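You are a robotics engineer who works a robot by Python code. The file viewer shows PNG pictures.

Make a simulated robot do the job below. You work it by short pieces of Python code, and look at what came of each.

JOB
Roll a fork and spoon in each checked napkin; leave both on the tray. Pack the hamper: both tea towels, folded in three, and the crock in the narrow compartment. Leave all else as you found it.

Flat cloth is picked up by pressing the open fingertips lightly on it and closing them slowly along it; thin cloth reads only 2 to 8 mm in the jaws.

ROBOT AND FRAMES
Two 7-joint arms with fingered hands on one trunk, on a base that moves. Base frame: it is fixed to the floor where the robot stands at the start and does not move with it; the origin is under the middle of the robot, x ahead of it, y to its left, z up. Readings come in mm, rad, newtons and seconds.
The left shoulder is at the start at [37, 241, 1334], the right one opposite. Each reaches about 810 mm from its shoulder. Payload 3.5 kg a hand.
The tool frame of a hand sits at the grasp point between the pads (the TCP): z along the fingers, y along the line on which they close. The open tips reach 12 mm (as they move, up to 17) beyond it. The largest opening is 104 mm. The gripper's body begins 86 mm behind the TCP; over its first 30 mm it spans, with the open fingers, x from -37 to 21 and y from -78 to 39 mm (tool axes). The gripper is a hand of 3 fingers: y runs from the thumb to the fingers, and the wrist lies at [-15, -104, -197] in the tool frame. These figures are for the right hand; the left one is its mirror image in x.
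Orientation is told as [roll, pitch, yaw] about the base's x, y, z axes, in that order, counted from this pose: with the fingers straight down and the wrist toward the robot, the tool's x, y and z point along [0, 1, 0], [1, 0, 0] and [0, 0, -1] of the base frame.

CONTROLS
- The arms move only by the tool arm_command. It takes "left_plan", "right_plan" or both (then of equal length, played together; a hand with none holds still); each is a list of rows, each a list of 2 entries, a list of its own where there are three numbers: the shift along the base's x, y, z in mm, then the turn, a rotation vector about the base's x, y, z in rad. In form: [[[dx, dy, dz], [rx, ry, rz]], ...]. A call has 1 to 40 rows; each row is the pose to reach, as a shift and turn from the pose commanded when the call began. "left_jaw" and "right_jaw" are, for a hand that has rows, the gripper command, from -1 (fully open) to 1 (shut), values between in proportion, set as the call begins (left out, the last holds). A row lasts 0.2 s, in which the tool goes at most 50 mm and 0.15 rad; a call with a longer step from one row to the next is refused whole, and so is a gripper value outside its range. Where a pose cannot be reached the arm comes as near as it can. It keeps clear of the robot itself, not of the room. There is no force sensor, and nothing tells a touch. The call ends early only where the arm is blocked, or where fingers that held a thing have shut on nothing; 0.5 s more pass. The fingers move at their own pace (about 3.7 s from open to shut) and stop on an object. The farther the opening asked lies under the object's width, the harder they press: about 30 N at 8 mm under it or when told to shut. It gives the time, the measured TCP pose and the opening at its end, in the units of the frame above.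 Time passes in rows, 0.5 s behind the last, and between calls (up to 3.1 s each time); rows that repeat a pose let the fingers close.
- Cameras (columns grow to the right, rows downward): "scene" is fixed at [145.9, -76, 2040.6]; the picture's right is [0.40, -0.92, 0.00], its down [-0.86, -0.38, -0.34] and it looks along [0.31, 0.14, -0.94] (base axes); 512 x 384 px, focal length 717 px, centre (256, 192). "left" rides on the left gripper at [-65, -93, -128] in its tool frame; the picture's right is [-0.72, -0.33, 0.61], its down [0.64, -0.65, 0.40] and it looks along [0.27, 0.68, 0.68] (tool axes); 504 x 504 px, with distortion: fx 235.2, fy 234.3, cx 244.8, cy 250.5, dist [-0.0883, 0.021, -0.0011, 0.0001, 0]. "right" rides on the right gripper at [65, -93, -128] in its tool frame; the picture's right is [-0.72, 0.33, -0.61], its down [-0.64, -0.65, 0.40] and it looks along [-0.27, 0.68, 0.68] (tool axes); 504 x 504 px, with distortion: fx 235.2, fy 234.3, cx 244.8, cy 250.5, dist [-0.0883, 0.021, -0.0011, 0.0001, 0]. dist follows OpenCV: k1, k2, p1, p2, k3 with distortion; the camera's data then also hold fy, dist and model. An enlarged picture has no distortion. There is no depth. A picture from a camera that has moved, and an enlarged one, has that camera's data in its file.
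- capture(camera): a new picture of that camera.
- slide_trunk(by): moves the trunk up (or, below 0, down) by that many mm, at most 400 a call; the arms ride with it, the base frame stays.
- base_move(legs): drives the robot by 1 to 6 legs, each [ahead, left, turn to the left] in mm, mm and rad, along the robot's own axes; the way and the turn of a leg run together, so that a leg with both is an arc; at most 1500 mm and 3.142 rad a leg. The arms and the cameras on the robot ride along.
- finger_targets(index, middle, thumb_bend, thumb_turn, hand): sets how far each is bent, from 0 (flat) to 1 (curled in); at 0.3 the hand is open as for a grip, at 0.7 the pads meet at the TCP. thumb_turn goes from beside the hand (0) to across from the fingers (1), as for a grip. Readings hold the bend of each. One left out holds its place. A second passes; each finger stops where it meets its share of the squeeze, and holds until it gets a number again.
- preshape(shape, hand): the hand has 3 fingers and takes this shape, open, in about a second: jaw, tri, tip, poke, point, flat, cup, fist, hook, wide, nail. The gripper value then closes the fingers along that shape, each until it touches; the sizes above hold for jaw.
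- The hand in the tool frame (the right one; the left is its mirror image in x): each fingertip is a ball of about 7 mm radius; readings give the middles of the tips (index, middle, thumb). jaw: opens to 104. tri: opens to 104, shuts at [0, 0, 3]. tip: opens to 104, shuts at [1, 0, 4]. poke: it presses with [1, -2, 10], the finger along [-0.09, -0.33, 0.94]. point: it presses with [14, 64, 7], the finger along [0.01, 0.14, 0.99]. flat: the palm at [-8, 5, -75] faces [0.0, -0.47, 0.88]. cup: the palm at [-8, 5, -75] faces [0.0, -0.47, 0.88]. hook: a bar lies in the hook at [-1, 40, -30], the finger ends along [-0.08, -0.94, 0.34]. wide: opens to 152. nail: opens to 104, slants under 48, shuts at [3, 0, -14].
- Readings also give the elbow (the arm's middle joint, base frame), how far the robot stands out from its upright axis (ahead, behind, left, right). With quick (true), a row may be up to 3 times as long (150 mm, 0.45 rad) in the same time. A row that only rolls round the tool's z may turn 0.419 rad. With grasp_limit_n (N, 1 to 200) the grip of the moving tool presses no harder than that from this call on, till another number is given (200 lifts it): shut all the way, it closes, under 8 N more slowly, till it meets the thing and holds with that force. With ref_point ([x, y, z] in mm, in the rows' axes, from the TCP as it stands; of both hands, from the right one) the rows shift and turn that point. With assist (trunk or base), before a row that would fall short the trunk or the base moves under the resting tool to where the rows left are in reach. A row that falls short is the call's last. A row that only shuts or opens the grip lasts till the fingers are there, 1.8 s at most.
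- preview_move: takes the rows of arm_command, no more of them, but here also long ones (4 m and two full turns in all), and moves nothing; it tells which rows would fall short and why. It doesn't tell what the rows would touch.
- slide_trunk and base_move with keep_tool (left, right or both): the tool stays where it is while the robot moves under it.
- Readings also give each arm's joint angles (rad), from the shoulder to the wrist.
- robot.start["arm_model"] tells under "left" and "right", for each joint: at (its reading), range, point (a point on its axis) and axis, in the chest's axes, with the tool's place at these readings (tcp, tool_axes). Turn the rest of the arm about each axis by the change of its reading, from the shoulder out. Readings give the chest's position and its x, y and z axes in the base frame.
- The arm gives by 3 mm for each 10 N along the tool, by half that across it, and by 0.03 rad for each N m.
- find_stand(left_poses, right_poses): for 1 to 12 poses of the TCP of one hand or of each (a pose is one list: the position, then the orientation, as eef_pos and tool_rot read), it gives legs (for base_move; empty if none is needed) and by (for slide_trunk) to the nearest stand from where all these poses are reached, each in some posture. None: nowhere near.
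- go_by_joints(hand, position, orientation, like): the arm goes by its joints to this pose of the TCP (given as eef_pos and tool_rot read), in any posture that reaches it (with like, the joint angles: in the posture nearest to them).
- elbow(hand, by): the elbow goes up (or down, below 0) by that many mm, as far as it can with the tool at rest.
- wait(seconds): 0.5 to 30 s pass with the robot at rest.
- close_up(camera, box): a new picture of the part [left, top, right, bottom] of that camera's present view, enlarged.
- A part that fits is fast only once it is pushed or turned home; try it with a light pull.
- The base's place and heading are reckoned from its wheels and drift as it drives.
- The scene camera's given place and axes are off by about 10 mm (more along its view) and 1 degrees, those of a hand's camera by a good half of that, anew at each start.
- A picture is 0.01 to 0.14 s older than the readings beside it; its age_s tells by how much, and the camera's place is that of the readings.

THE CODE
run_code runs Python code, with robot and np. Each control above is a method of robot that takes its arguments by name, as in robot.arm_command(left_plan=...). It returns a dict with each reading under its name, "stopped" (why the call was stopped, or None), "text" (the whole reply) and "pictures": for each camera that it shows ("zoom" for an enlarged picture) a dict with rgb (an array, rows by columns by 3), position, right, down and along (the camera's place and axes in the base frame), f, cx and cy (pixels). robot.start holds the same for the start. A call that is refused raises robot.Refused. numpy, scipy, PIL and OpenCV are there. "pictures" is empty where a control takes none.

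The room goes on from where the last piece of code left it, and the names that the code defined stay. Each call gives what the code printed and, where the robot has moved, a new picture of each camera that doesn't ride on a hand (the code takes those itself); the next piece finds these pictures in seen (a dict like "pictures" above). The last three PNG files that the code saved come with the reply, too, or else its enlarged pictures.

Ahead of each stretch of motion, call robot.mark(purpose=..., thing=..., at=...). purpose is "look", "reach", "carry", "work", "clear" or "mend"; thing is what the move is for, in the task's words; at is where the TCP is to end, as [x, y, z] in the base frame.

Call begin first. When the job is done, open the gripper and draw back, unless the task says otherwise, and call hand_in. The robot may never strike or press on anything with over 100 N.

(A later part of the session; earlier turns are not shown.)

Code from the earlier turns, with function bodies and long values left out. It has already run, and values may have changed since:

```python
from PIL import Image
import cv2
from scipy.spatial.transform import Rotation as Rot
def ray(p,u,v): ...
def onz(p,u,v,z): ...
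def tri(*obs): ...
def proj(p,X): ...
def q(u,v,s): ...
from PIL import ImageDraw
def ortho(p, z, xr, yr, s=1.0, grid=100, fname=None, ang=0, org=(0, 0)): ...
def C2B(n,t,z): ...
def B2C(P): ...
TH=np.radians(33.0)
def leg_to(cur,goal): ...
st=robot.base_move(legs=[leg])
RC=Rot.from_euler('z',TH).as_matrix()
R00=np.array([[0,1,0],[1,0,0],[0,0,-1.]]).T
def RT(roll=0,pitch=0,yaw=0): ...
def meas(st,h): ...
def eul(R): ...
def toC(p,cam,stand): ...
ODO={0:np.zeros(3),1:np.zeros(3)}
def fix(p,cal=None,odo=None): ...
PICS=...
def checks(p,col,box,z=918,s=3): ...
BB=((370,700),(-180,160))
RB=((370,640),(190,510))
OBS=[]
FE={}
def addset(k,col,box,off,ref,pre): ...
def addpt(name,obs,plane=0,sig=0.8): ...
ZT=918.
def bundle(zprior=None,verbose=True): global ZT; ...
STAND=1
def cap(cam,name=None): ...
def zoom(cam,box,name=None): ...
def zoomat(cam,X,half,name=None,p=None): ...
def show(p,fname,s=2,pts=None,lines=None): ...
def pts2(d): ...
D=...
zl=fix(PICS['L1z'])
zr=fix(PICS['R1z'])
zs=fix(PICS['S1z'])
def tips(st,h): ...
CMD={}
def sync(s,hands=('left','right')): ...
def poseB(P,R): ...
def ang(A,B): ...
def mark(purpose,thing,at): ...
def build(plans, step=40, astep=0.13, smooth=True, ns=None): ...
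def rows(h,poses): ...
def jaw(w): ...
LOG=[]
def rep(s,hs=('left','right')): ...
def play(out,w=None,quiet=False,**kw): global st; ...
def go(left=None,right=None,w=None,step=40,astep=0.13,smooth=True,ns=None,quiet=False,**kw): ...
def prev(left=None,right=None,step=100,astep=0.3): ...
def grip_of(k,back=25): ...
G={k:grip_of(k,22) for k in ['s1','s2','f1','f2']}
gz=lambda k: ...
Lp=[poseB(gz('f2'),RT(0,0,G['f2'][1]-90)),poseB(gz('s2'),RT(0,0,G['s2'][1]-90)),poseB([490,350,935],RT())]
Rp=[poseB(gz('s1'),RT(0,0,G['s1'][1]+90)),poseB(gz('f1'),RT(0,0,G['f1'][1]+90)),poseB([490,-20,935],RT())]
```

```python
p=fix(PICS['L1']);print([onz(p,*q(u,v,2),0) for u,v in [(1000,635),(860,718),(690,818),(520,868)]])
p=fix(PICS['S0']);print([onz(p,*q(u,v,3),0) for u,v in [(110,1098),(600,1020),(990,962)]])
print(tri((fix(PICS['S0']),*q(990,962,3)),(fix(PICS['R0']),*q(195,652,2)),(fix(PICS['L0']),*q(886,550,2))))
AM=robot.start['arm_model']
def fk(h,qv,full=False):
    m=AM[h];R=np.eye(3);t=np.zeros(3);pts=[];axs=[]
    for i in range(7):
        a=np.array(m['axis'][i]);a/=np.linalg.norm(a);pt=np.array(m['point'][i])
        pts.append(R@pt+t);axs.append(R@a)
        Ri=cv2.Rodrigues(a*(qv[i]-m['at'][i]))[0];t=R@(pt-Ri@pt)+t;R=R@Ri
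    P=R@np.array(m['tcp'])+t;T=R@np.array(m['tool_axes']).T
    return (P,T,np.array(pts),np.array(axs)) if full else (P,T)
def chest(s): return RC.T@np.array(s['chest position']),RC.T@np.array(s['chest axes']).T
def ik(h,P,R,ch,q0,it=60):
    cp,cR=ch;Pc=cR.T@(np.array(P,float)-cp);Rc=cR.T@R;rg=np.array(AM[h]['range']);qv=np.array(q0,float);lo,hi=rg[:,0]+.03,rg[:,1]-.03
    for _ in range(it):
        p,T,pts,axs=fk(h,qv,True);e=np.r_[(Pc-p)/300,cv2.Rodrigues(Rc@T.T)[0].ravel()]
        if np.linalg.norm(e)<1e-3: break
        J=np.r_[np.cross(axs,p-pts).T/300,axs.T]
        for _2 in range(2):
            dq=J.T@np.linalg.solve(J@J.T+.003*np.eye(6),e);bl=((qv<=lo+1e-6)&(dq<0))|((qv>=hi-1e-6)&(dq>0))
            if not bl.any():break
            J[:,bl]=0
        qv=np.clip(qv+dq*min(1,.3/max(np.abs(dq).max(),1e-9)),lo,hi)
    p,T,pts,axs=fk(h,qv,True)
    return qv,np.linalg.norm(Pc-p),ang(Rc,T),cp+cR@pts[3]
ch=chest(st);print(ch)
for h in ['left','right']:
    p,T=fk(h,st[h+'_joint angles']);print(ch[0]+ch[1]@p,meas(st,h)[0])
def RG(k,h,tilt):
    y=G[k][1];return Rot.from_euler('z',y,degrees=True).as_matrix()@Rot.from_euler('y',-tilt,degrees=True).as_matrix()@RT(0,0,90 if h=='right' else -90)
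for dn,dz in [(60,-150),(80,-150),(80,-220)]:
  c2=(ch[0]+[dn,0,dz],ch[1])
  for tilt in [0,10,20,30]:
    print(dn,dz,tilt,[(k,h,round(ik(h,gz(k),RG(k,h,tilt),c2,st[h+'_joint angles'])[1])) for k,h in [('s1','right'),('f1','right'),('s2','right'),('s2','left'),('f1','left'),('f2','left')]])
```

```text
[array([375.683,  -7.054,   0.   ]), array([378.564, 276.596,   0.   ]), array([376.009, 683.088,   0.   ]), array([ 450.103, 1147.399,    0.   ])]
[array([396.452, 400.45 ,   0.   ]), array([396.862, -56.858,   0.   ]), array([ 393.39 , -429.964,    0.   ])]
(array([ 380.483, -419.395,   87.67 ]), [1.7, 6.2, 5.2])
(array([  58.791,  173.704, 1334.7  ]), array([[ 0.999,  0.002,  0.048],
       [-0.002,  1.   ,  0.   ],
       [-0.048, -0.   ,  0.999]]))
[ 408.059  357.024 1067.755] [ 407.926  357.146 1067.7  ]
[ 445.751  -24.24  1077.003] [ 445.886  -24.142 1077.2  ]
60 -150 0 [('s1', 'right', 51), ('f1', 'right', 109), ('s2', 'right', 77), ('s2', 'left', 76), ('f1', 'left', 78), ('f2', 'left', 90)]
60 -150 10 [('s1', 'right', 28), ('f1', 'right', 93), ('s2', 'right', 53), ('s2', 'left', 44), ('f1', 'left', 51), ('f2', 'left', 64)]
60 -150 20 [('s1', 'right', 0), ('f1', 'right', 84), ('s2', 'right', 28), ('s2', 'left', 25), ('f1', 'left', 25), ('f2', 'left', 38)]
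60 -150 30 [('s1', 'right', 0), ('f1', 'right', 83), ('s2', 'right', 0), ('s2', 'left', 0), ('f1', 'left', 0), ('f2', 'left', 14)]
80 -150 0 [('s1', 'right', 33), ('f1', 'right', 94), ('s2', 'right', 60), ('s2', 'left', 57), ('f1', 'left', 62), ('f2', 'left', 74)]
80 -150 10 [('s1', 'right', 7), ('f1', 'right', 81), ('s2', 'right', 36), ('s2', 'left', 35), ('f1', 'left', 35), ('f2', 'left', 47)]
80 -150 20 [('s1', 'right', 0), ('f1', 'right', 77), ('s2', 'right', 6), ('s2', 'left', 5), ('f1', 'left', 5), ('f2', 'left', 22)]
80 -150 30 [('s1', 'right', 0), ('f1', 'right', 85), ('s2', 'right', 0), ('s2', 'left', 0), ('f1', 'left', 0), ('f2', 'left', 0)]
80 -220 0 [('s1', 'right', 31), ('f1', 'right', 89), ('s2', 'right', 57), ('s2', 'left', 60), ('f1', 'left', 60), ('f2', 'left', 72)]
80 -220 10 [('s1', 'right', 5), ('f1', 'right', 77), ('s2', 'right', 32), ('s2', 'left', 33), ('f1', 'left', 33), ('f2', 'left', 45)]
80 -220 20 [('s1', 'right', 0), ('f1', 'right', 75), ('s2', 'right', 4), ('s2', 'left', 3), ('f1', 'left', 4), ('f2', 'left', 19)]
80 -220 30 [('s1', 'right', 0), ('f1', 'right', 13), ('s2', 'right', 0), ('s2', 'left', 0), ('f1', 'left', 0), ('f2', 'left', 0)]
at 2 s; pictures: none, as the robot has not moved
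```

```python
def RP(h,tilt): # placing orientation: same tilt, yaw 0
    k='s1';return Rot.from_euler('z',-G[k][1]+(-90 if h=='right' else 90),degrees=True).as_matrix()@RG(k,h,tilt)
for dn,dt,dz in [(65,70,-100),(65,70,-150),(65,100,-150),(65,40,-150)]:
  c2=(ch[0]+[dn,dt,dz],ch[1])
  for tilt in [20,25,30,35]:
    o=[(k,h[0],round(ik(h,gz(k),RG(k,h,tilt),c2,st[h+'_joint angles'])[1])) for k,h in [('s1','right'),('f1','right'),('s2','left'),('f2','left')]]
    for h,t in [('right',-20),('left',352)]:
        r=ik(h,[490,t,935],RP(h,tilt),c2,st[h+'_joint angles']);o.append((round(r[1]),round(r[2],2),r[3].round(),r[0].round(1)))
    print(dn,dt,dz,tilt,*o)
print(eul(RP('right',25)),eul(RP('left',25)))
```

```text
65 70 -100 20 ('s1', 'r', 0) ('f1', 'r', 41) ('s2', 'l', 34) ('f2', 'l', 37) (0, np.float64(0.0), array([ 264., -209., 1054.]), array([ 0.6,  0.8, -0.8,  2.4,  0.2, -1.8,  0.9])) (0, np.float64(0.0), array([235., 453., 946.]), array([ 0.3, -0. , -0.7,  2.2, -0.6, -2. ,  0.3]))
65 70 -100 25 ('s1', 'r', 0) ('f1', 'r', 28) ('s2', 'l', 25) ('f2', 'l', 25) (0, np.float64(0.0), array([ 277., -199., 1052.]), array([ 0.6,  0.8, -0.9,  2.4,  0.2, -1.9,  0.8])) (0, np.float64(0.0), array([235., 443., 947.]), array([ 0.3, -0.1, -0.7,  2.1, -0.7, -2. ,  0.2]))
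65 70 -100 30 ('s1', 'r', 0) ('f1', 'r', 11) ('s2', 'l', 10) ('f2', 'l', 12) (0, np.float64(0.0), array([ 299., -197., 1067.]), array([ 0.7,  0.8, -1.1,  2.3,  0.2, -2. ,  0.9])) (0, np.float64(0.0), array([232., 432., 948.]), array([ 0.3, -0.1, -0.8,  2.1, -0.8, -2. ,  0.2]))
65 70 -100 35 ('s1', 'r', 0) ('f1', 'r', 1) ('s2', 'l', 0) ('f2', 'l', 0) (0, np.float64(0.0), array([ 350., -195., 1135.]), array([ 1.2,  0.8, -1.6,  2.3,  0.4, -2. ,  1.2])) (0, np.float64(0.0), array([235., 429., 950.]), array([ 0.3, -0.1, -0.8,  2. , -0.8, -2. ,  0.1]))
65 70 -150 20 ('s1', 'r', 0) ('f1', 'r', 32) ('s2', 'l', 29) ('f2', 'l', 31) (0, np.float64(0.0), array([ 288., -207., 1021.]), array([ 0.7,  0.8, -0.8,  2.5,  0.4, -2. ,  0.8])) (0, np.float64(0.0), array([229., 385., 910.]), array([ 0.3, -0.3, -0.6,  2.2, -0.8, -2. , -0. ]))
65 70 -150 25 ('s1', 'r', 0) ('f1', 'r', 19) ('s2', 'l', 17) ('f2', 'l', 18) (0, np.float64(0.0), array([ 316., -217., 1067.]), array([ 1. ,  0.9, -1.1,  2.4,  0.5, -2. ,  1. ])) (0, np.float64(0.0), array([229., 383., 911.]), array([ 0.3, -0.3, -0.6,  2.2, -0.9, -2. , -0.1]))
65 70 -150 30 ('s1', 'r', 0) ('f1', 'r', 3) ('s2', 'l', 2) ('f2', 'l', 3) (0, np.float64(0.0), array([ 344., -212., 1111.]), array([ 1.3,  0.9, -1.5,  2.4,  0.5, -2. ,  1.2])) (0, np.float64(0.0), array([229., 381., 912.]), array([ 0.3, -0.3, -0.7,  2.1, -0.9, -2. , -0.1]))
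65 70 -150 35 ('s1', 'r', 0) ('f1', 'r', 0) ('s2', 'l', 0) ('f2', 'l', 0) (0, np.float64(0.0), array([ 370., -195., 1149.]), array([ 1.5,  0.8, -1.8,  2.4,  0.6, -2. ,  1.3])) (0, np.float64(0.0), array([232., 383., 912.]), array([ 0.3, -0.3, -0.7,  2.1, -1. , -2. , -0.1]))
65 100 -150 20 ('s1', 'r', 0) ('f1', 'r', 21) ('s2', 'l', 36) ('f2', 'l', 31) (0, np.float64(0.0), array([ 263., -201., 1034.]), array([ 0.6,  0.9, -0.7,  2.5,  0.4, -1.9,  0.8])) (0, np.float64(0.0), array([230., 401., 916.]), array([ 0.3, -0.3, -0.6,  2.1, -0.8, -2. ,  0. ]))
65 100 -150 25 ('s1', 'r', 0) ('f1', 'r', 4) ('s2', 'l', 23) ('f2', 'l', 18) (0, np.float64(0.0), array([ 277., -193., 1032.]), array([ 0.7,  0.9, -0.8,  2.5,  0.4, -2. ,  0.8])) (0, np.float64(0.0), array([230., 397., 918.]), array([ 0.3, -0.3, -0.7,  2.1, -0.9, -2. , -0. ]))
65 100 -150 30 ('s1', 'r', 0) ('f1', 'r', 0) ('s2', 'l', 8) ('f2', 'l', 3) (0, np.float64(0.0), array([ 302., -198., 1068.]), array([ 0.9,  1. , -1.1,  2.4,  0.4, -2. ,  0.9])) (0, np.float64(0.0), array([230., 394., 919.]), array([ 0.3, -0.3, -0.7,  2. , -1. , -2. , -0. ]))
65 100 -150 35 ('s1', 'r', 0) ('f1', 'r', 0) ('s2', 'l', 0) ('f2', 'l', 0) (0, np.float64(0.0), array([ 332., -194., 1116.]), array([ 1.3,  0.9, -1.5,  2.4,  0.5, -2. ,  1.1])) (0, np.float64(0.0), array([234., 396., 920.]), array([ 0.3, -0.3, -0.8,  2. , -1. , -2. , -0. ]))
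65 40 -150 20 ('s1', 'r', 0) ('f1', 'r', 44) ('s2', 'l', 25) ('f2', 'l', 31) (0, np.float64(0.0), array([ 328., -233., 1060.]), array([ 1. ,  0.8, -1.1,  2.4,  0.5, -2. ,  1.1])) (0, np.float64(0.0), array([228., 370., 905.]), array([ 0.3, -0.2, -0.5,  2.3, -0.7, -2. , -0.1]))
65 40 -150 25 ('s1', 'r', 0) ('f1', 'r', 36) ('s2', 'l', 11) ('f2', 'l', 19) (0, np.float64(0.0), array([ 355., -228., 1103.]), array([ 1.2,  0.8, -1.4,  2.4,  0.6, -2. ,  1.2])) (0, np.float64(0.0), array([229., 370., 905.]), array([ 0.3, -0.2, -0.6,  2.2, -0.8, -2. , -0.1]))
65 40 -150 30 ('s1', 'r', 0) ('f1', 'r', 33) ('s2', 'l', 0) ('f2', 'l', 4) (0, np.float64(0.0), array([ 378., -213., 1139.]), array([ 1.4,  0.8, -1.7,  2.4,  0.6, -2. ,  1.3])) (0, np.float64(0.0), array([229., 369., 905.]), array([ 0.3, -0.2, -0.6,  2.2, -0.9, -2. , -0.1]))
65 40 -150 35 ('s1', 'r', 0) ('f1', 'r', 3) ('s2', 'l', 0) ('f2', 'l', 0) (0, np.float64(0.0), array([ 398., -191., 1171.]), array([ 1.6,  0.7, -1.9,  2.4,  0.7, -2. ,  1.4])) (0, np.float64(0.0), array([230., 370., 905.]), array([ 0.3, -0.2, -0.7,  2.2, -1. , -2. , -0.2]))
[-25.   0.  -0.] [25.  0.  0.]
at 2 s; pictures: none, as the robot has not moved
```

```python
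def chest_at(n,t,psi,dz):
    Rz=Rot.from_euler('z',psi,degrees=True).as_matrix()
    return np.array([n,t,0])+Rz@np.array([18.2,0,1334.7+dz]),Rz@Rot.from_euler('y',0.0477).as_matrix()
def track(h,poses,c2,q0):
    out=[];qv=np.array(q0)
    for P,R in poses:
        qv,e,a,el=ik(h,P,R,c2,qv,100);out.append((round(e),round(float(a),2),qv,el))
    return out
for n,t,psi,dz in [(100,200,-30,0),(100,200,-30,-60),(100,240,-30,-60),(100,200,-25,-60),(100,160,-30,-60),(100,200,-35,0)]:
  c2=chest_at(n,t,psi,dz)
  for tilt in [0,10]:
    ps=[]
    for k,tt in [('s1',10),('f1',10),('s2',360),('f2',360)]: ps+=[(gz(k),RG(k,'left',tilt)),([490,tt,935],RP('left',tilt))]
    o=track('left',ps,c2,st['left_joint angles'])
    print(n,t,psi,dz,tilt,[x[0] for x in o],'j4',[round(x[2][3],1) for x in o],'j6',[round(x[2][5],1) for x in o],'elz',[int(x[3][2]) for x in o])
```

```text
100 200 -30 0 0 [12, 0, 13, 139, 10, 1, 29, 1] j4 [np.float64(0.3), np.float64(1.6), np.float64(0.1), np.float64(0.1), np.float64(0.3), np.float64(2.5), np.float64(0.4), np.float64(2.5)] j6 [np.float64(-1.3), np.float64(-1.6), np.float64(-1.4), np.float64(-1.1), np.float64(-1.5), np.float64(-1.3), np.float64(-1.6), np.float64(-1.3)] elz [1214, 1059, 1249, 1212, 1215, 1066, 1211, 1064]
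100 200 -30 0 10 [0, 0, 0, 0, 0, 0, 0, 248] j4 [np.float64(0.7), np.float64(1.5), np.float64(0.7), np.float64(1.5), np.float64(0.7), np.float64(2.5), np.float64(0.2), np.float64(0.1)] j6 [np.float64(-1.3), np.float64(-1.7), np.float64(-1.3), np.float64(-1.7), np.float64(-1.3), np.float64(-1.5), np.float64(-1.4), np.float64(-1.2)] elz [1168, 1071, 1181, 1069, 1178, 1081, 1228, 1131]
100 200 -30 -60 0 [0, 0, 0, 0, 0, 46, 13, 46] j4 [np.float64(0.5), np.float64(1.8), np.float64(0.4), np.float64(1.8), np.float64(0.5), np.float64(2.5), np.float64(0.3), np.float64(2.5)] j6 [np.float64(-1.5), np.float64(-1.8), np.float64(-1.6), np.float64(-1.9), np.float64(-1.5), np.float64(-1.5), np.float64(-1.6), np.float64(-1.5)] elz [1166, 1004, 1174, 1004, 1168, 1037, 1187, 1040]
100 200 -30 -60 10 [0, 0, 0, 0, 0, 38, 0, 38] j4 [np.float64(0.9), np.float64(1.6), np.float64(0.9), np.float64(1.6), np.float64(0.9), np.float64(2.5), np.float64(0.7), np.float64(2.5)] j6 [np.float64(-1.4), np.float64(-1.9), np.float64(-1.5), np.float64(-1.9), np.float64(-1.4), np.float64(-1.8), np.float64(-1.4), np.float64(-1.8)] elz [1112, 1019, 1125, 1019, 1124, 1032, 1161, 1116]
100 240 -30 -60 0 [3, 142, 432, 145, 381, 276, 412, 276] j4 [np.float64(0.2), np.float64(0.1), np.float64(0.1), np.float64(0.1), np.float64(0.1), np.float64(0.1), np.float64(0.1), np.float64(0.1)] j6 [np.float64(-1.4), np.float64(-1.2), np.float64(-1.3), np.float64(-1.2), np.float64(-1.2), np.float64(-1.5), np.float64(-1.3), np.float64(-1.5)] elz [1200, 1190, 1209, 1176, 1211, 1104, 1204, 1104]
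100 240 -30 -60 10 [0, 0, 0, 0, 0, 25, 0, 25] j4 [np.float64(0.8), np.float64(1.4), np.float64(0.9), np.float64(1.4), np.float64(0.9), np.float64(2.5), np.float64(0.8), np.float64(2.5)] j6 [np.float64(-1.3), np.float64(-1.9), np.float64(-1.4), np.float64(-1.9), np.float64(-1.3), np.float64(-2.0), np.float64(-1.4), np.float64(-2.0)] elz [1123, 1040, 1128, 1041, 1132, 1024, 1156, 1051]
100 200 -25 -60 0 [13, 0, 12, 0, 11, 33, 26, 33] j4 [np.float64(0.4), np.float64(1.7), np.float64(0.3), np.float64(1.7), np.float64(0.3), np.float64(2.5), np.float64(0.4), np.float64(2.5)] j6 [np.float64(-1.4), np.float64(-1.8), np.float64(-1.5), np.float64(-1.8), np.float64(-1.5), np.float64(-1.6), np.float64(-1.6), np.float64(-1.6)] elz [1180, 1012, 1186, 1011, 1187, 1021, 1186, 1031]
100 200 -25 -60 10 [0, 0, 0, 0, 0, 24, 0, 24] j4 [np.float64(0.7), np.float64(1.5), np.float64(0.7), np.float64(1.5), np.float64(0.7), np.float64(2.5), np.float64(0.4), np.float64(2.5)] j6 [np.float64(-1.4), np.float64(-1.9), np.float64(-1.4), np.float64(-1.9), np.float64(-1.4), np.float64(-1.8), np.float64(-1.4), np.float64(-1.8)] elz [1135, 1028, 1142, 1028, 1142, 1027, 1180, 1063]
100 160 -30 -60 0 [0, 0, 0, 0, 0, 44, 20, 44] j4 [np.float64(0.6), np.float64(1.9), np.float64(0.3), np.float64(1.9), np.float64(0.5), np.float64(2.5), np.float64(0.4), np.float64(2.5)] j6 [np.float64(-1.5), np.float64(-1.8), np.float64(-1.6), np.float64(-1.9), np.float64(-1.5), np.float64(-1.4), np.float64(-1.6), np.float64(-1.4)] elz [1149, 991, 1191, 991, 1164, 1044, 1185, 1028]
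100 160 -30 -60 10 [0, 0, 0, 0, 0, 46, 0, 53] j4 [np.float64(1.0), np.float64(1.8), np.float64(0.9), np.float64(1.8), np.float64(0.9), np.float64(2.5), np.float64(0.6), np.float64(2.5)] j6 [np.float64(-1.4), np.float64(-1.9), np.float64(-1.5), np.float64(-2.0), np.float64(-1.4), np.float64(-1.6), np.float64(-1.5), np.float64(1.2)] elz [1106, 1002, 1131, 1002, 1125, 1048, 1171, 1361]
100 200 -35 0 0 [0, 0, 0, 0, 0, 10, 18, 274] j4 [np.float64(0.5), np.float64(1.7), np.float64(0.2), np.float64(1.7), np.float64(0.4), np.float64(2.5), np.float64(0.1), np.float64(0.1)] j6 [np.float64(-1.4), np.float64(-1.6), np.float64(-1.5), np.float64(-1.6), np.float64(-1.4), np.float64(-1.2), np.float64(-1.5), np.float64(-1.0)] elz [1198, 1055, 1223, 1050, 1204, 1104, 1246, 1129]
100 200 -35 0 10 [0, 0, 0, 0, 0, 7, 0, 7] j4 [np.float64(0.9), np.float64(1.6), np.float64(0.9), np.float64(1.6), np.float64(0.9), np.float64(2.5), np.float64(0.6), np.float64(2.5)] j6 [np.float64(-1.3), np.float64(-1.7), np.float64(-1.3), np.float64(-1.7), np.float64(-1.3), np.float64(-1.4), np.float64(-1.3), np.float64(-1.7)] elz [1149, 1066, 1169, 1062, 1164, 1085, 1202, 1223]
at 2 s; pictures: none, as the robot has not moved
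```

```python
def drive(n,t,psi,keep=None):
    global st,STAND
    g=RC@np.array([n,t,0.]);leg=leg_to(st['robot x, y, heading'],[g[0],g[1],TH+np.radians(psi)])
    st=robot.base_move(legs=[leg],**({'keep_tool':keep} if keep else {}));sync(st);STAND+=1;ODO[STAND]=np.zeros(3)
    x,y,h=st['robot x, y, heading'];print('base',(RC.T@np.array([x,y,0])).round(1),np.degrees(h-TH).round(1),st['stopped']);rep(st)
mark('reach','spoon',gz('s1'))
drive(100,180,-30)
TILT=15
g=np.array(gz('s1'))
prev(left=[(g+[-25,0,70],RG('s1','left',TILT)),(g,RG('s1','left',TILT))])
show(cap('left','L2'),'a.png');show(cap('right','R2'),'b.png');_=cap('scene','S2')
```

```text
base [103.3 178.8   0. ] -29.6 None
left [ 511.   157.3 1067.7] [  0.   -0.1 -29.9] err [0. 0. 0.] w 103.7 tips [[-5.7, 58.1, 2.8], [10.2, 59.1, 5.1], [-0.4, -59.6, 1.5]]
right [ 354.8 -192.7 1077. ] [  0.1   0.1 -29.9] err [0. 0. 0.] w 103.7 tips [[6.3, 58.7, 2.8], [-10.7, 59.3, 4.0], [-0.4, -58.6, 2.3]]
6 rows: every row is in reach
left fingertips at the last pose, as now bent (base frame): [[571.0, 506.0, 931.0], [586.0, 512.0, 934.0], [529.0, 616.0, 933.0]]
at 4 s; pictures: scene, a.png, b.png
```

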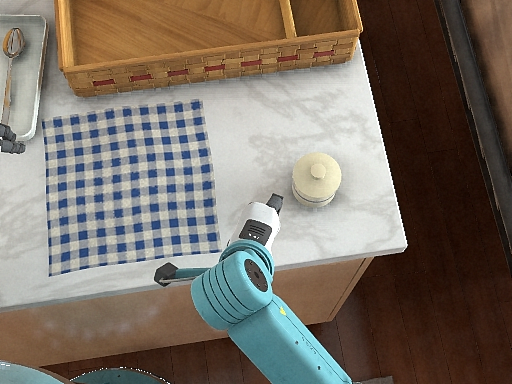

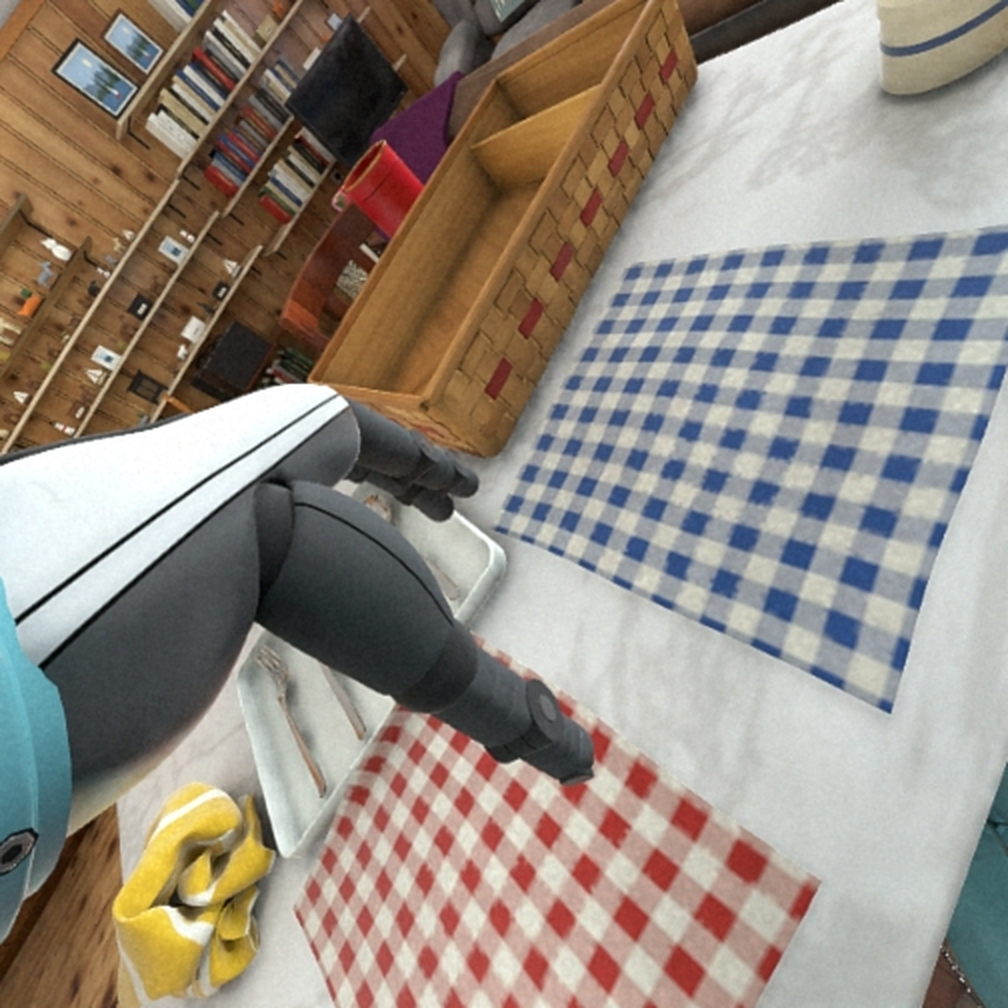

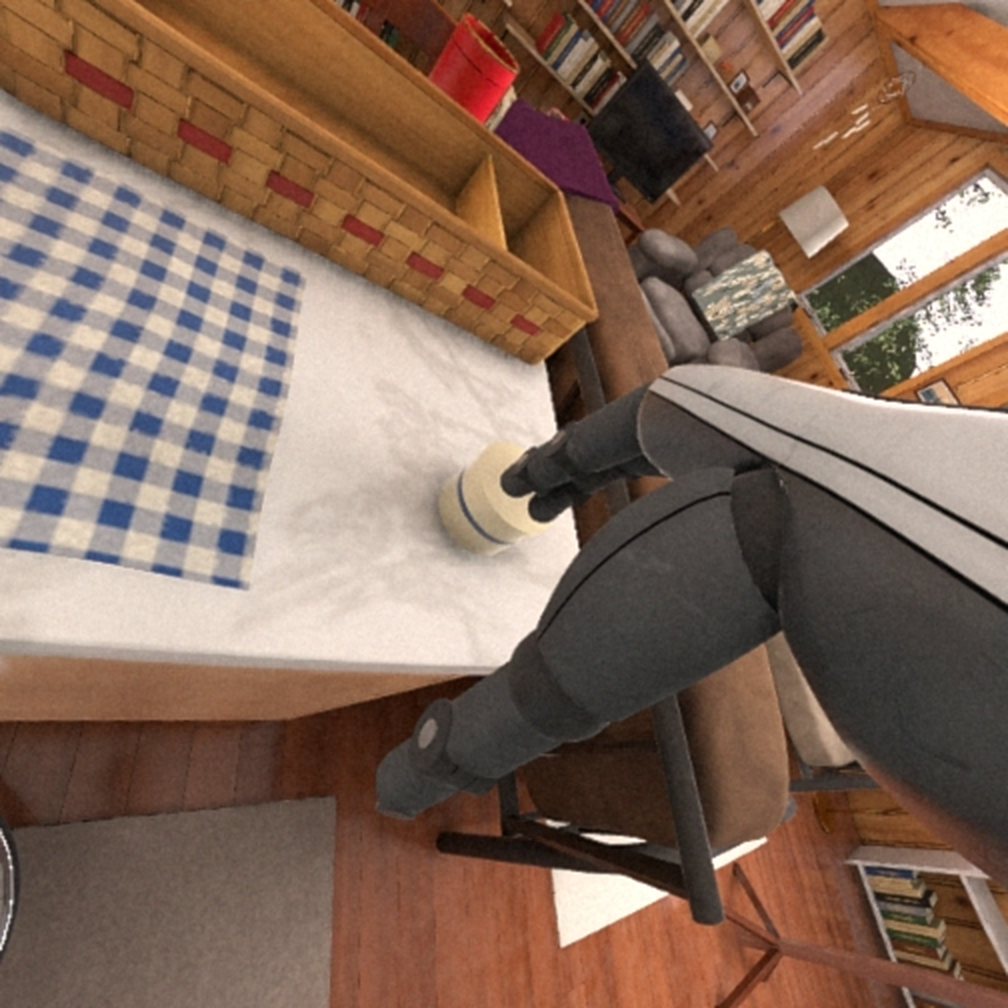

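```python
Rg=RG('s1','left',TILT)
go(left=[(g+[-18,3,65],Rg)],w=40)
show(cap('left','L3'),'a.png',pts=np.r_[tips(st,'left'),[FE[k][0] for k in D]]);show(zoomat('left',g,90,'L3z'),'b.png');show(zoom('scene',[0,20,170,147],'S3z'),'c.png',pts=tips(st,'left'))
print(st['left_joint angles'],st['chest position'],st['left_bend'])
```

```text
left [ 750.9  172.6 1000.5] [ 15.1  -0.3 -99.8] err [-0.1 -0.6  0.5] w 39.7 tips [[-5.7, 27.6, 4.5], [11.9, 27.2, 4.0], [-0.4, -28.2, 2.8]]
[0.716, 0.552, -0.243, 1.236, 1.126, -1.365, -1.274] [4.6, 207.2, 1334.8] [0.55, 0.55, 0.55, 1.0]
at 7 s; pictures: scene, a.png, b.png, c.png
```

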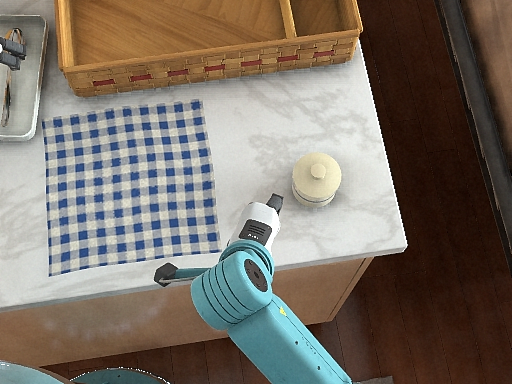

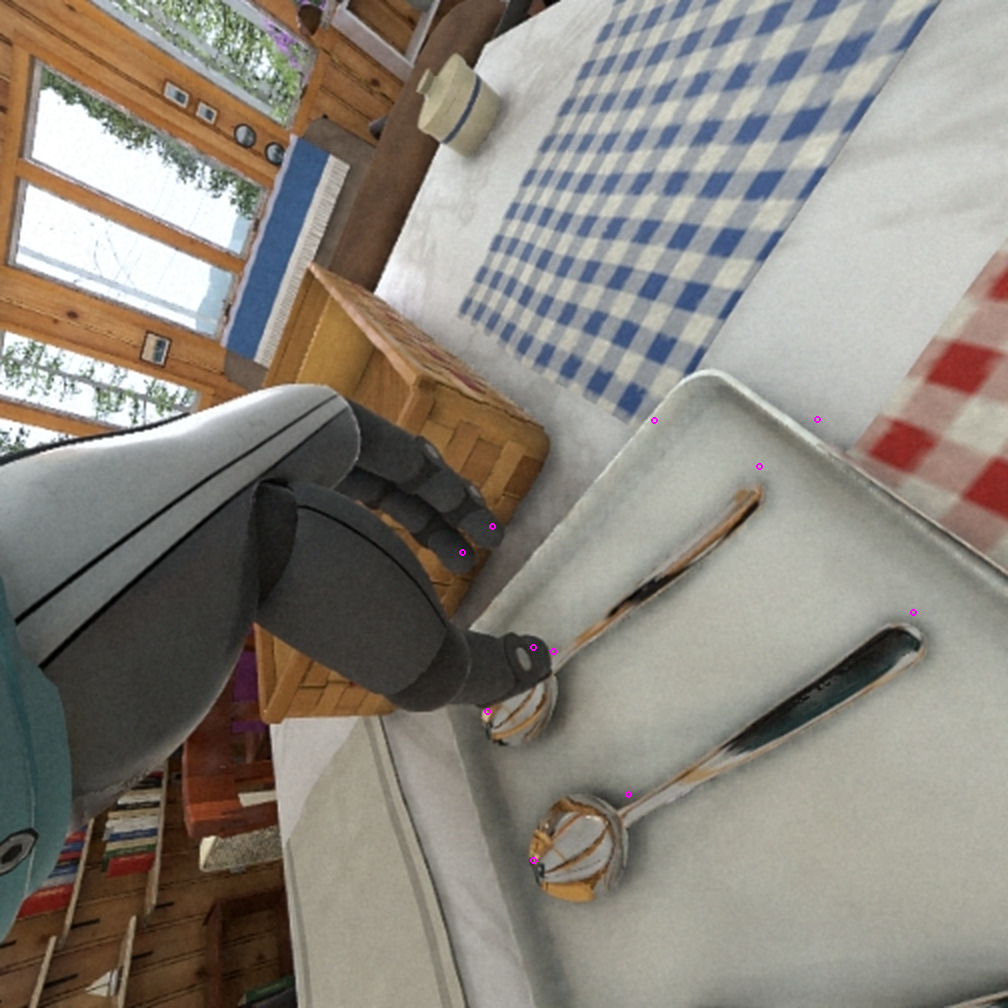

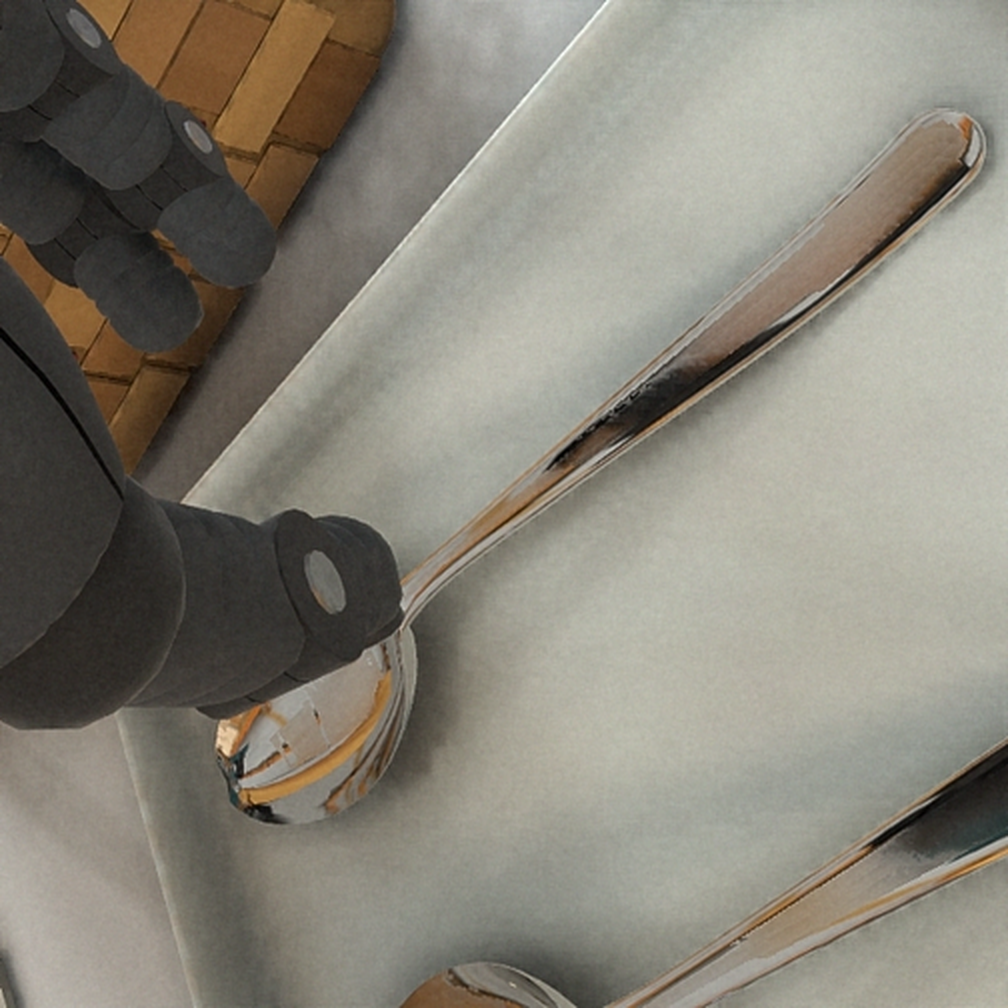

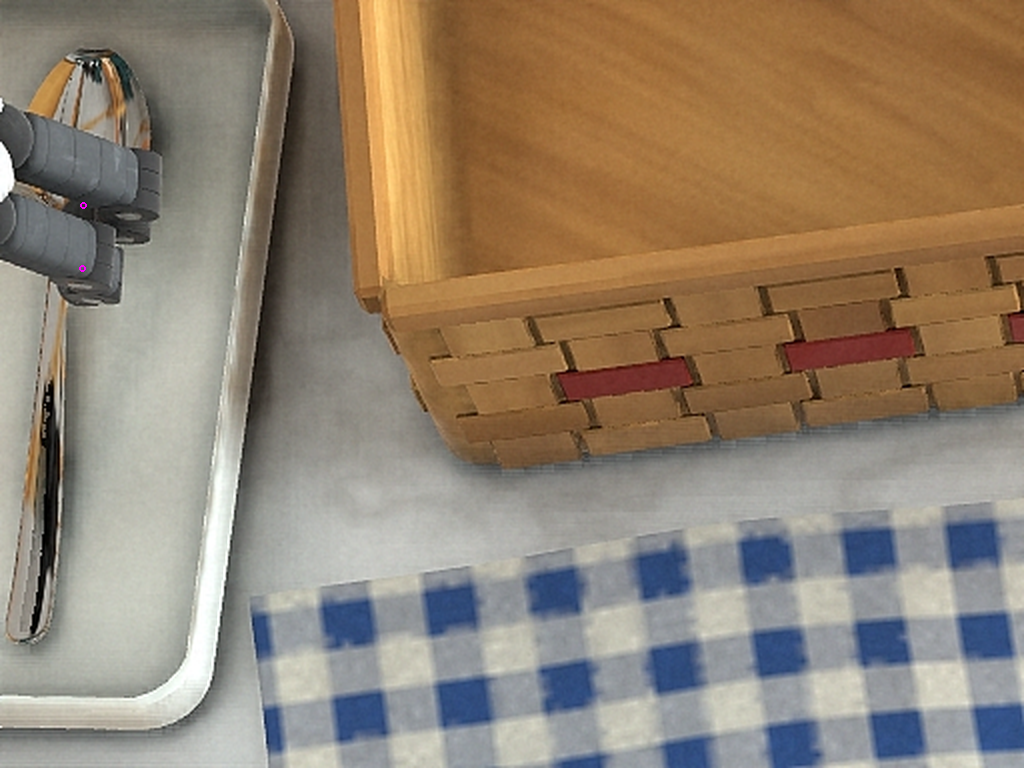

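```python
def addchecks(k,col,box,tol=12,off=(0,0)):
    p=fix(PICS[k]);c=checks(p,col,box,ZT+1);ids=[i for i in FE if isinstance(i,tuple) and i[0]==col];ds=[]
    for X in c:
        P=np.array([FE[i][0] for i in ids]);d=np.linalg.norm(P[:,:2]+off-X[:2],axis=1);j=d.argmin()
        if d[j]<tol: i=ids[j];ds.append(X[:2]-P[j,:2])
        else: i=(col,len(FE)+1000);FE[i]=[X.copy(),1];ids.append(i)
        u,v=proj(p,X)[0];OBS.append((k,i,u,v,0.4))
    print(k,col,len(c),len(ds),np.mean(ds,0) if ds else None,np.std(ds,0) if ds else None)
def addobs(k,d,sig=1.2):
    for n,(u,v) in d.items(): OBS.append((k,n,*q(u,v,2),sig))
addchecks('S2','b',BB);addchecks('L2','b',BB);addchecks('L2','r',RB);addchecks('R2','b',BB)
addobs('L3z',{'s1end':(968,125),'s1tip':(228,775)},3);addobs('L3',{'s1neck':(553,668),'s2neck':(622,820),'s2end':(915,634),'s2tip':(536,868),'redc':(843,452),'knob':(423,82)})
addobs('L2',{'bluec':(496,528),'f2end':(323,793)})
bundle()
addchecks('L3','b',BB);bundle()
for k in D: print(k,FE[k][0])
show(fix(PICS['L3']),'a.png',pts=np.r_[tips(st,'left'),[FE[k][0] for k in D]]);show(fix(PICS['S3z']),'c.png',pts=tips(st,'left'))
```

```text
S2 b 81 71 [ 0.179 -0.06 ] [1.106 0.884]
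L2 b 53 53 [3.038 1.741] [1.226 1.059]
L2 r 29 26 [-2.341  1.253] [2.558 1.861]
R2 b 9 9 [2.823 1.074] [0.05  0.111]
rms
0.4853497242208334
n
432
z
914.8580894214335
+-
3.3987833382075814
{'left': array([-1.424,  0.795, -4.982, -0.005,  0.004,  0.006]), 'right': array([0.19 , 1.511, 8.249, 0.004, 0.007, 0.002]), 'scene': array([ -0.211, -12.058,  -7.178,   0.001,   0.01 ,  -0.01 ])}
{0: array([ 0.341,  1.548, -0.   ]), 1: array([2.528, 0.654, 0.003]), 2: array([0., 0., 0.])}
[2.169 1.307 2.64  0.002 0.002 0.002 1.878 2.055 2.811 0.003 0.003 0.003]
L3 b 9 9 [ 0.557 -0.419] [0.148 0.187]
rms
0.4929239136610668
n
441
z
914.4668179755105
+-
3.2477789427646746
{'left': array([-1.321,  0.506, -4.81 , -0.004,  0.005,  0.007]), 'right': array([0.657, 1.842, 8.541, 0.004, 0.007, 0.002]), 'scene': array([  0.191, -12.676,  -7.857,  -0.   ,   0.01 ,  -0.009])}
{0: array([ 0.114,  1.437, -0.   ]), 1: array([2.412, 0.877, 0.003]), 2: array([0., 0., 0.])}
[2.17  1.172 2.616 0.002 0.002 0.002 1.831 1.909 2.795 0.003 0.003 0.003]
s1end [675.154 188.884 920.496]
s1neck [799.217 167.994 932.819]
s1tip [861.229 155.41  931.156]
s2neck [809.62  238.206 934.143]
s2tip [878.717 225.437 927.996]
s2end [688.173 258.724 919.614]
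f1neck [813.329 313.768 929.578]
f1ta [891.116 309.786 937.478]
f1tb [888.457 290.442 936.655]
f1end [695.429 332.8   922.994]
f2neck [826.649 378.79  928.384]
f2ta [900.463 373.98  938.009]
f2tb [898.034 354.566 937.321]
f2end [706.143 396.427 923.148]
matc [994.545 384.517 924.254]
redc [654.69  210.846 947.653]
bluec [680.621 125.036 915.336]
at 7 s; pictures: a.png, c.png
```

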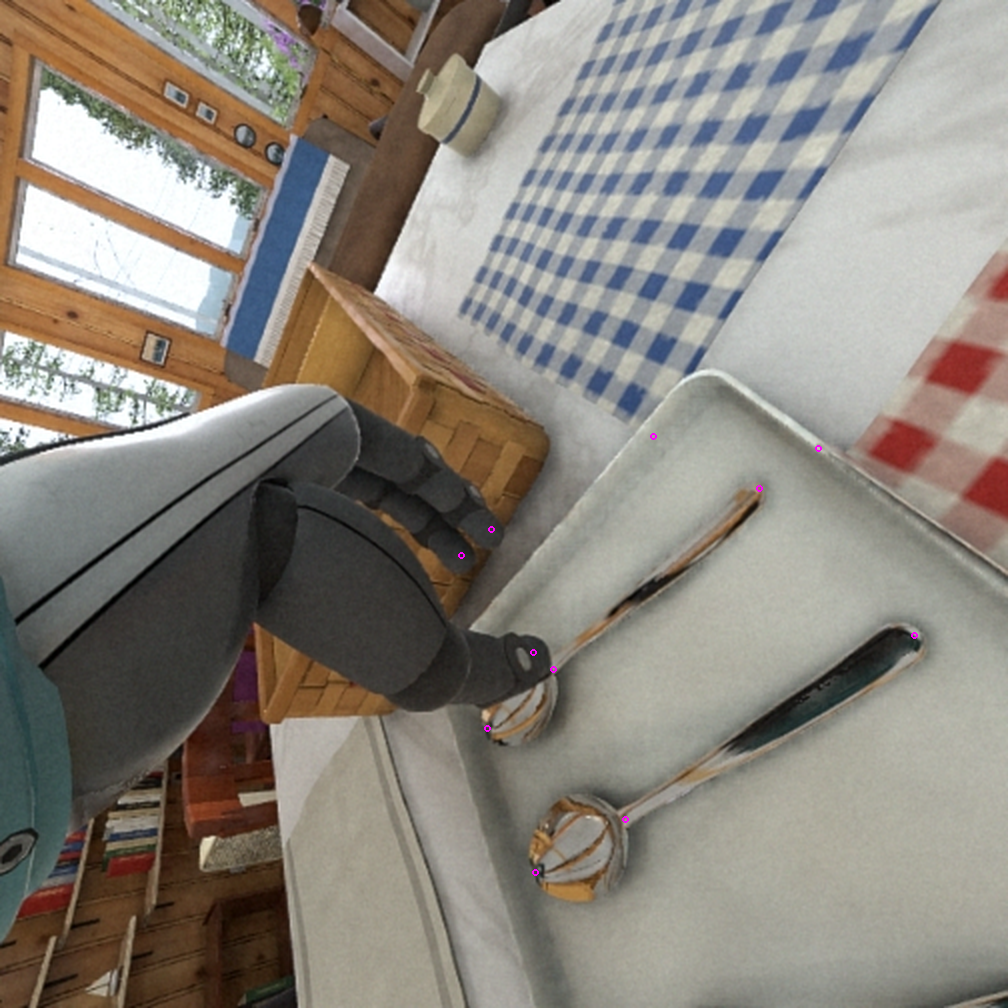

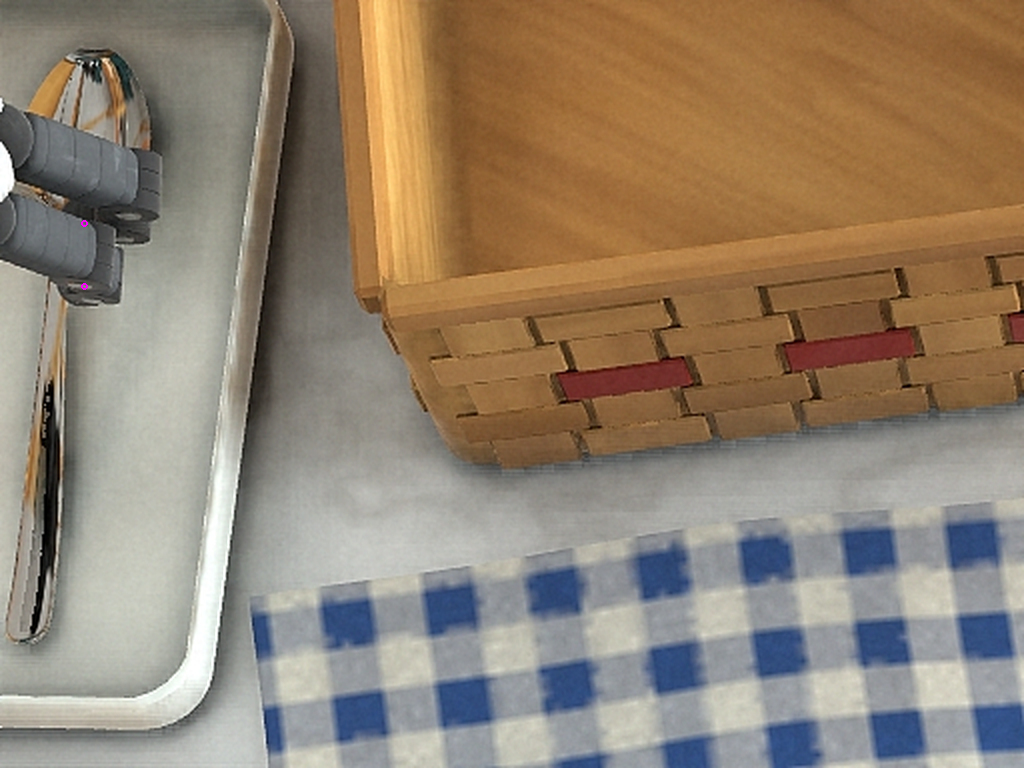

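```python
G={k:grip_of(k,24) for k in ['s1','s2','f1','f2']};print(G)
g=np.r_[G['s1'][0][:2],930];Rg=RG('s1','left',TILT)
go(left=[(g+[-3,0,12],Rg),(g,Rg)],step=[25,6],w=30)
show(zoomat('left',g,70,'L4z'),'b.png',pts=tips(st,'left'));_=cap('left','L4')
```

```text
{'s1': (array([775.55 , 171.979, 930.468]), np.float64(-9.557998754502846)), 's2': (array([785.955, 242.204, 931.312]), np.float64(-9.589488304367254)), 'f1': (array([789.636, 317.593, 928.255]), np.float64(-9.169521841908473)), 'f2': (array([802.902, 382.266, 927.352]), np.float64(-8.326299010775625))}
left [775.5 171.3 932.2] [ 15.2  -0.3 -99.6] err [-0.1 -0.7  2.2] w 29.4 tips [[-6.2, 21.6, 4.4], [11.0, 21.6, 3.9], [0.5, -22.9, 3.3]]
at 8 s; pictures: scene, b.png
```

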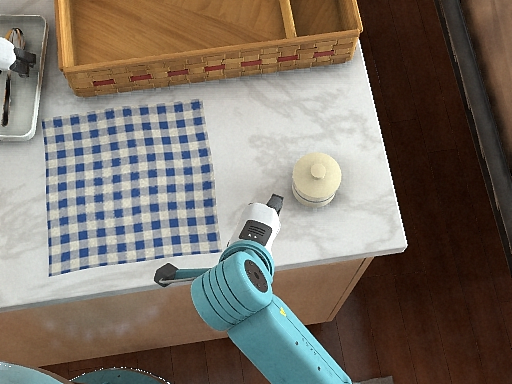

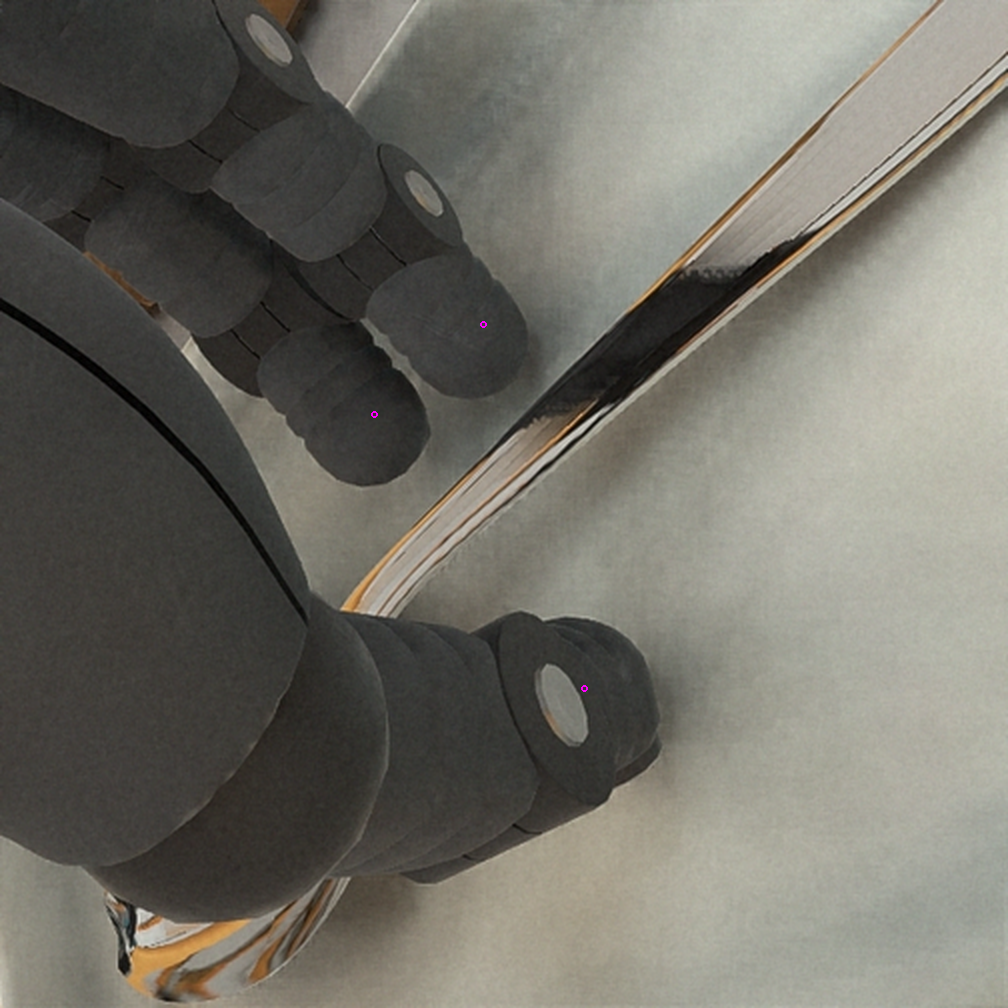

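```python
g=np.r_[G['s1'][0][:2],932.5]
go(left=[(g,Rg)],ns=[5],w=0,grasp_limit_n=12,smooth=False)
mark('carry','spoon',[495,-5,933])
go(left=[(g+[0,0,10],Rg),(g+[-15,0,60],Rg)],step=[8,25])
show(zoomat('left',CMD['left'][0],130),'b.png',pts=tips(st,'left'))
ortho(fix(PICS['S2']),917,(340,740),(-220,200),2.5,grid=50,fname='a.png')
```

```text
left [774.9 171.9 932.5] [ 14.7   0.  -99.6] err [-0.6 -0.1  0. ] w 0.0 tips [[-5.7, 5.1, 3.8], [11.5, 0.5, 3.7], [-0.6, -4.9, 1.7]]
left [760.4 172.3 992.6] [ 14.8   0.1 -99.6] err [-0.1  0.4  0.1] w 0.0 tips [[-5.7, 5.1, 3.8], [11.7, 2.5, 3.1], [-0.6, -4.9, 1.7]]
at 12 s; pictures: scene, b.png, a.png
```

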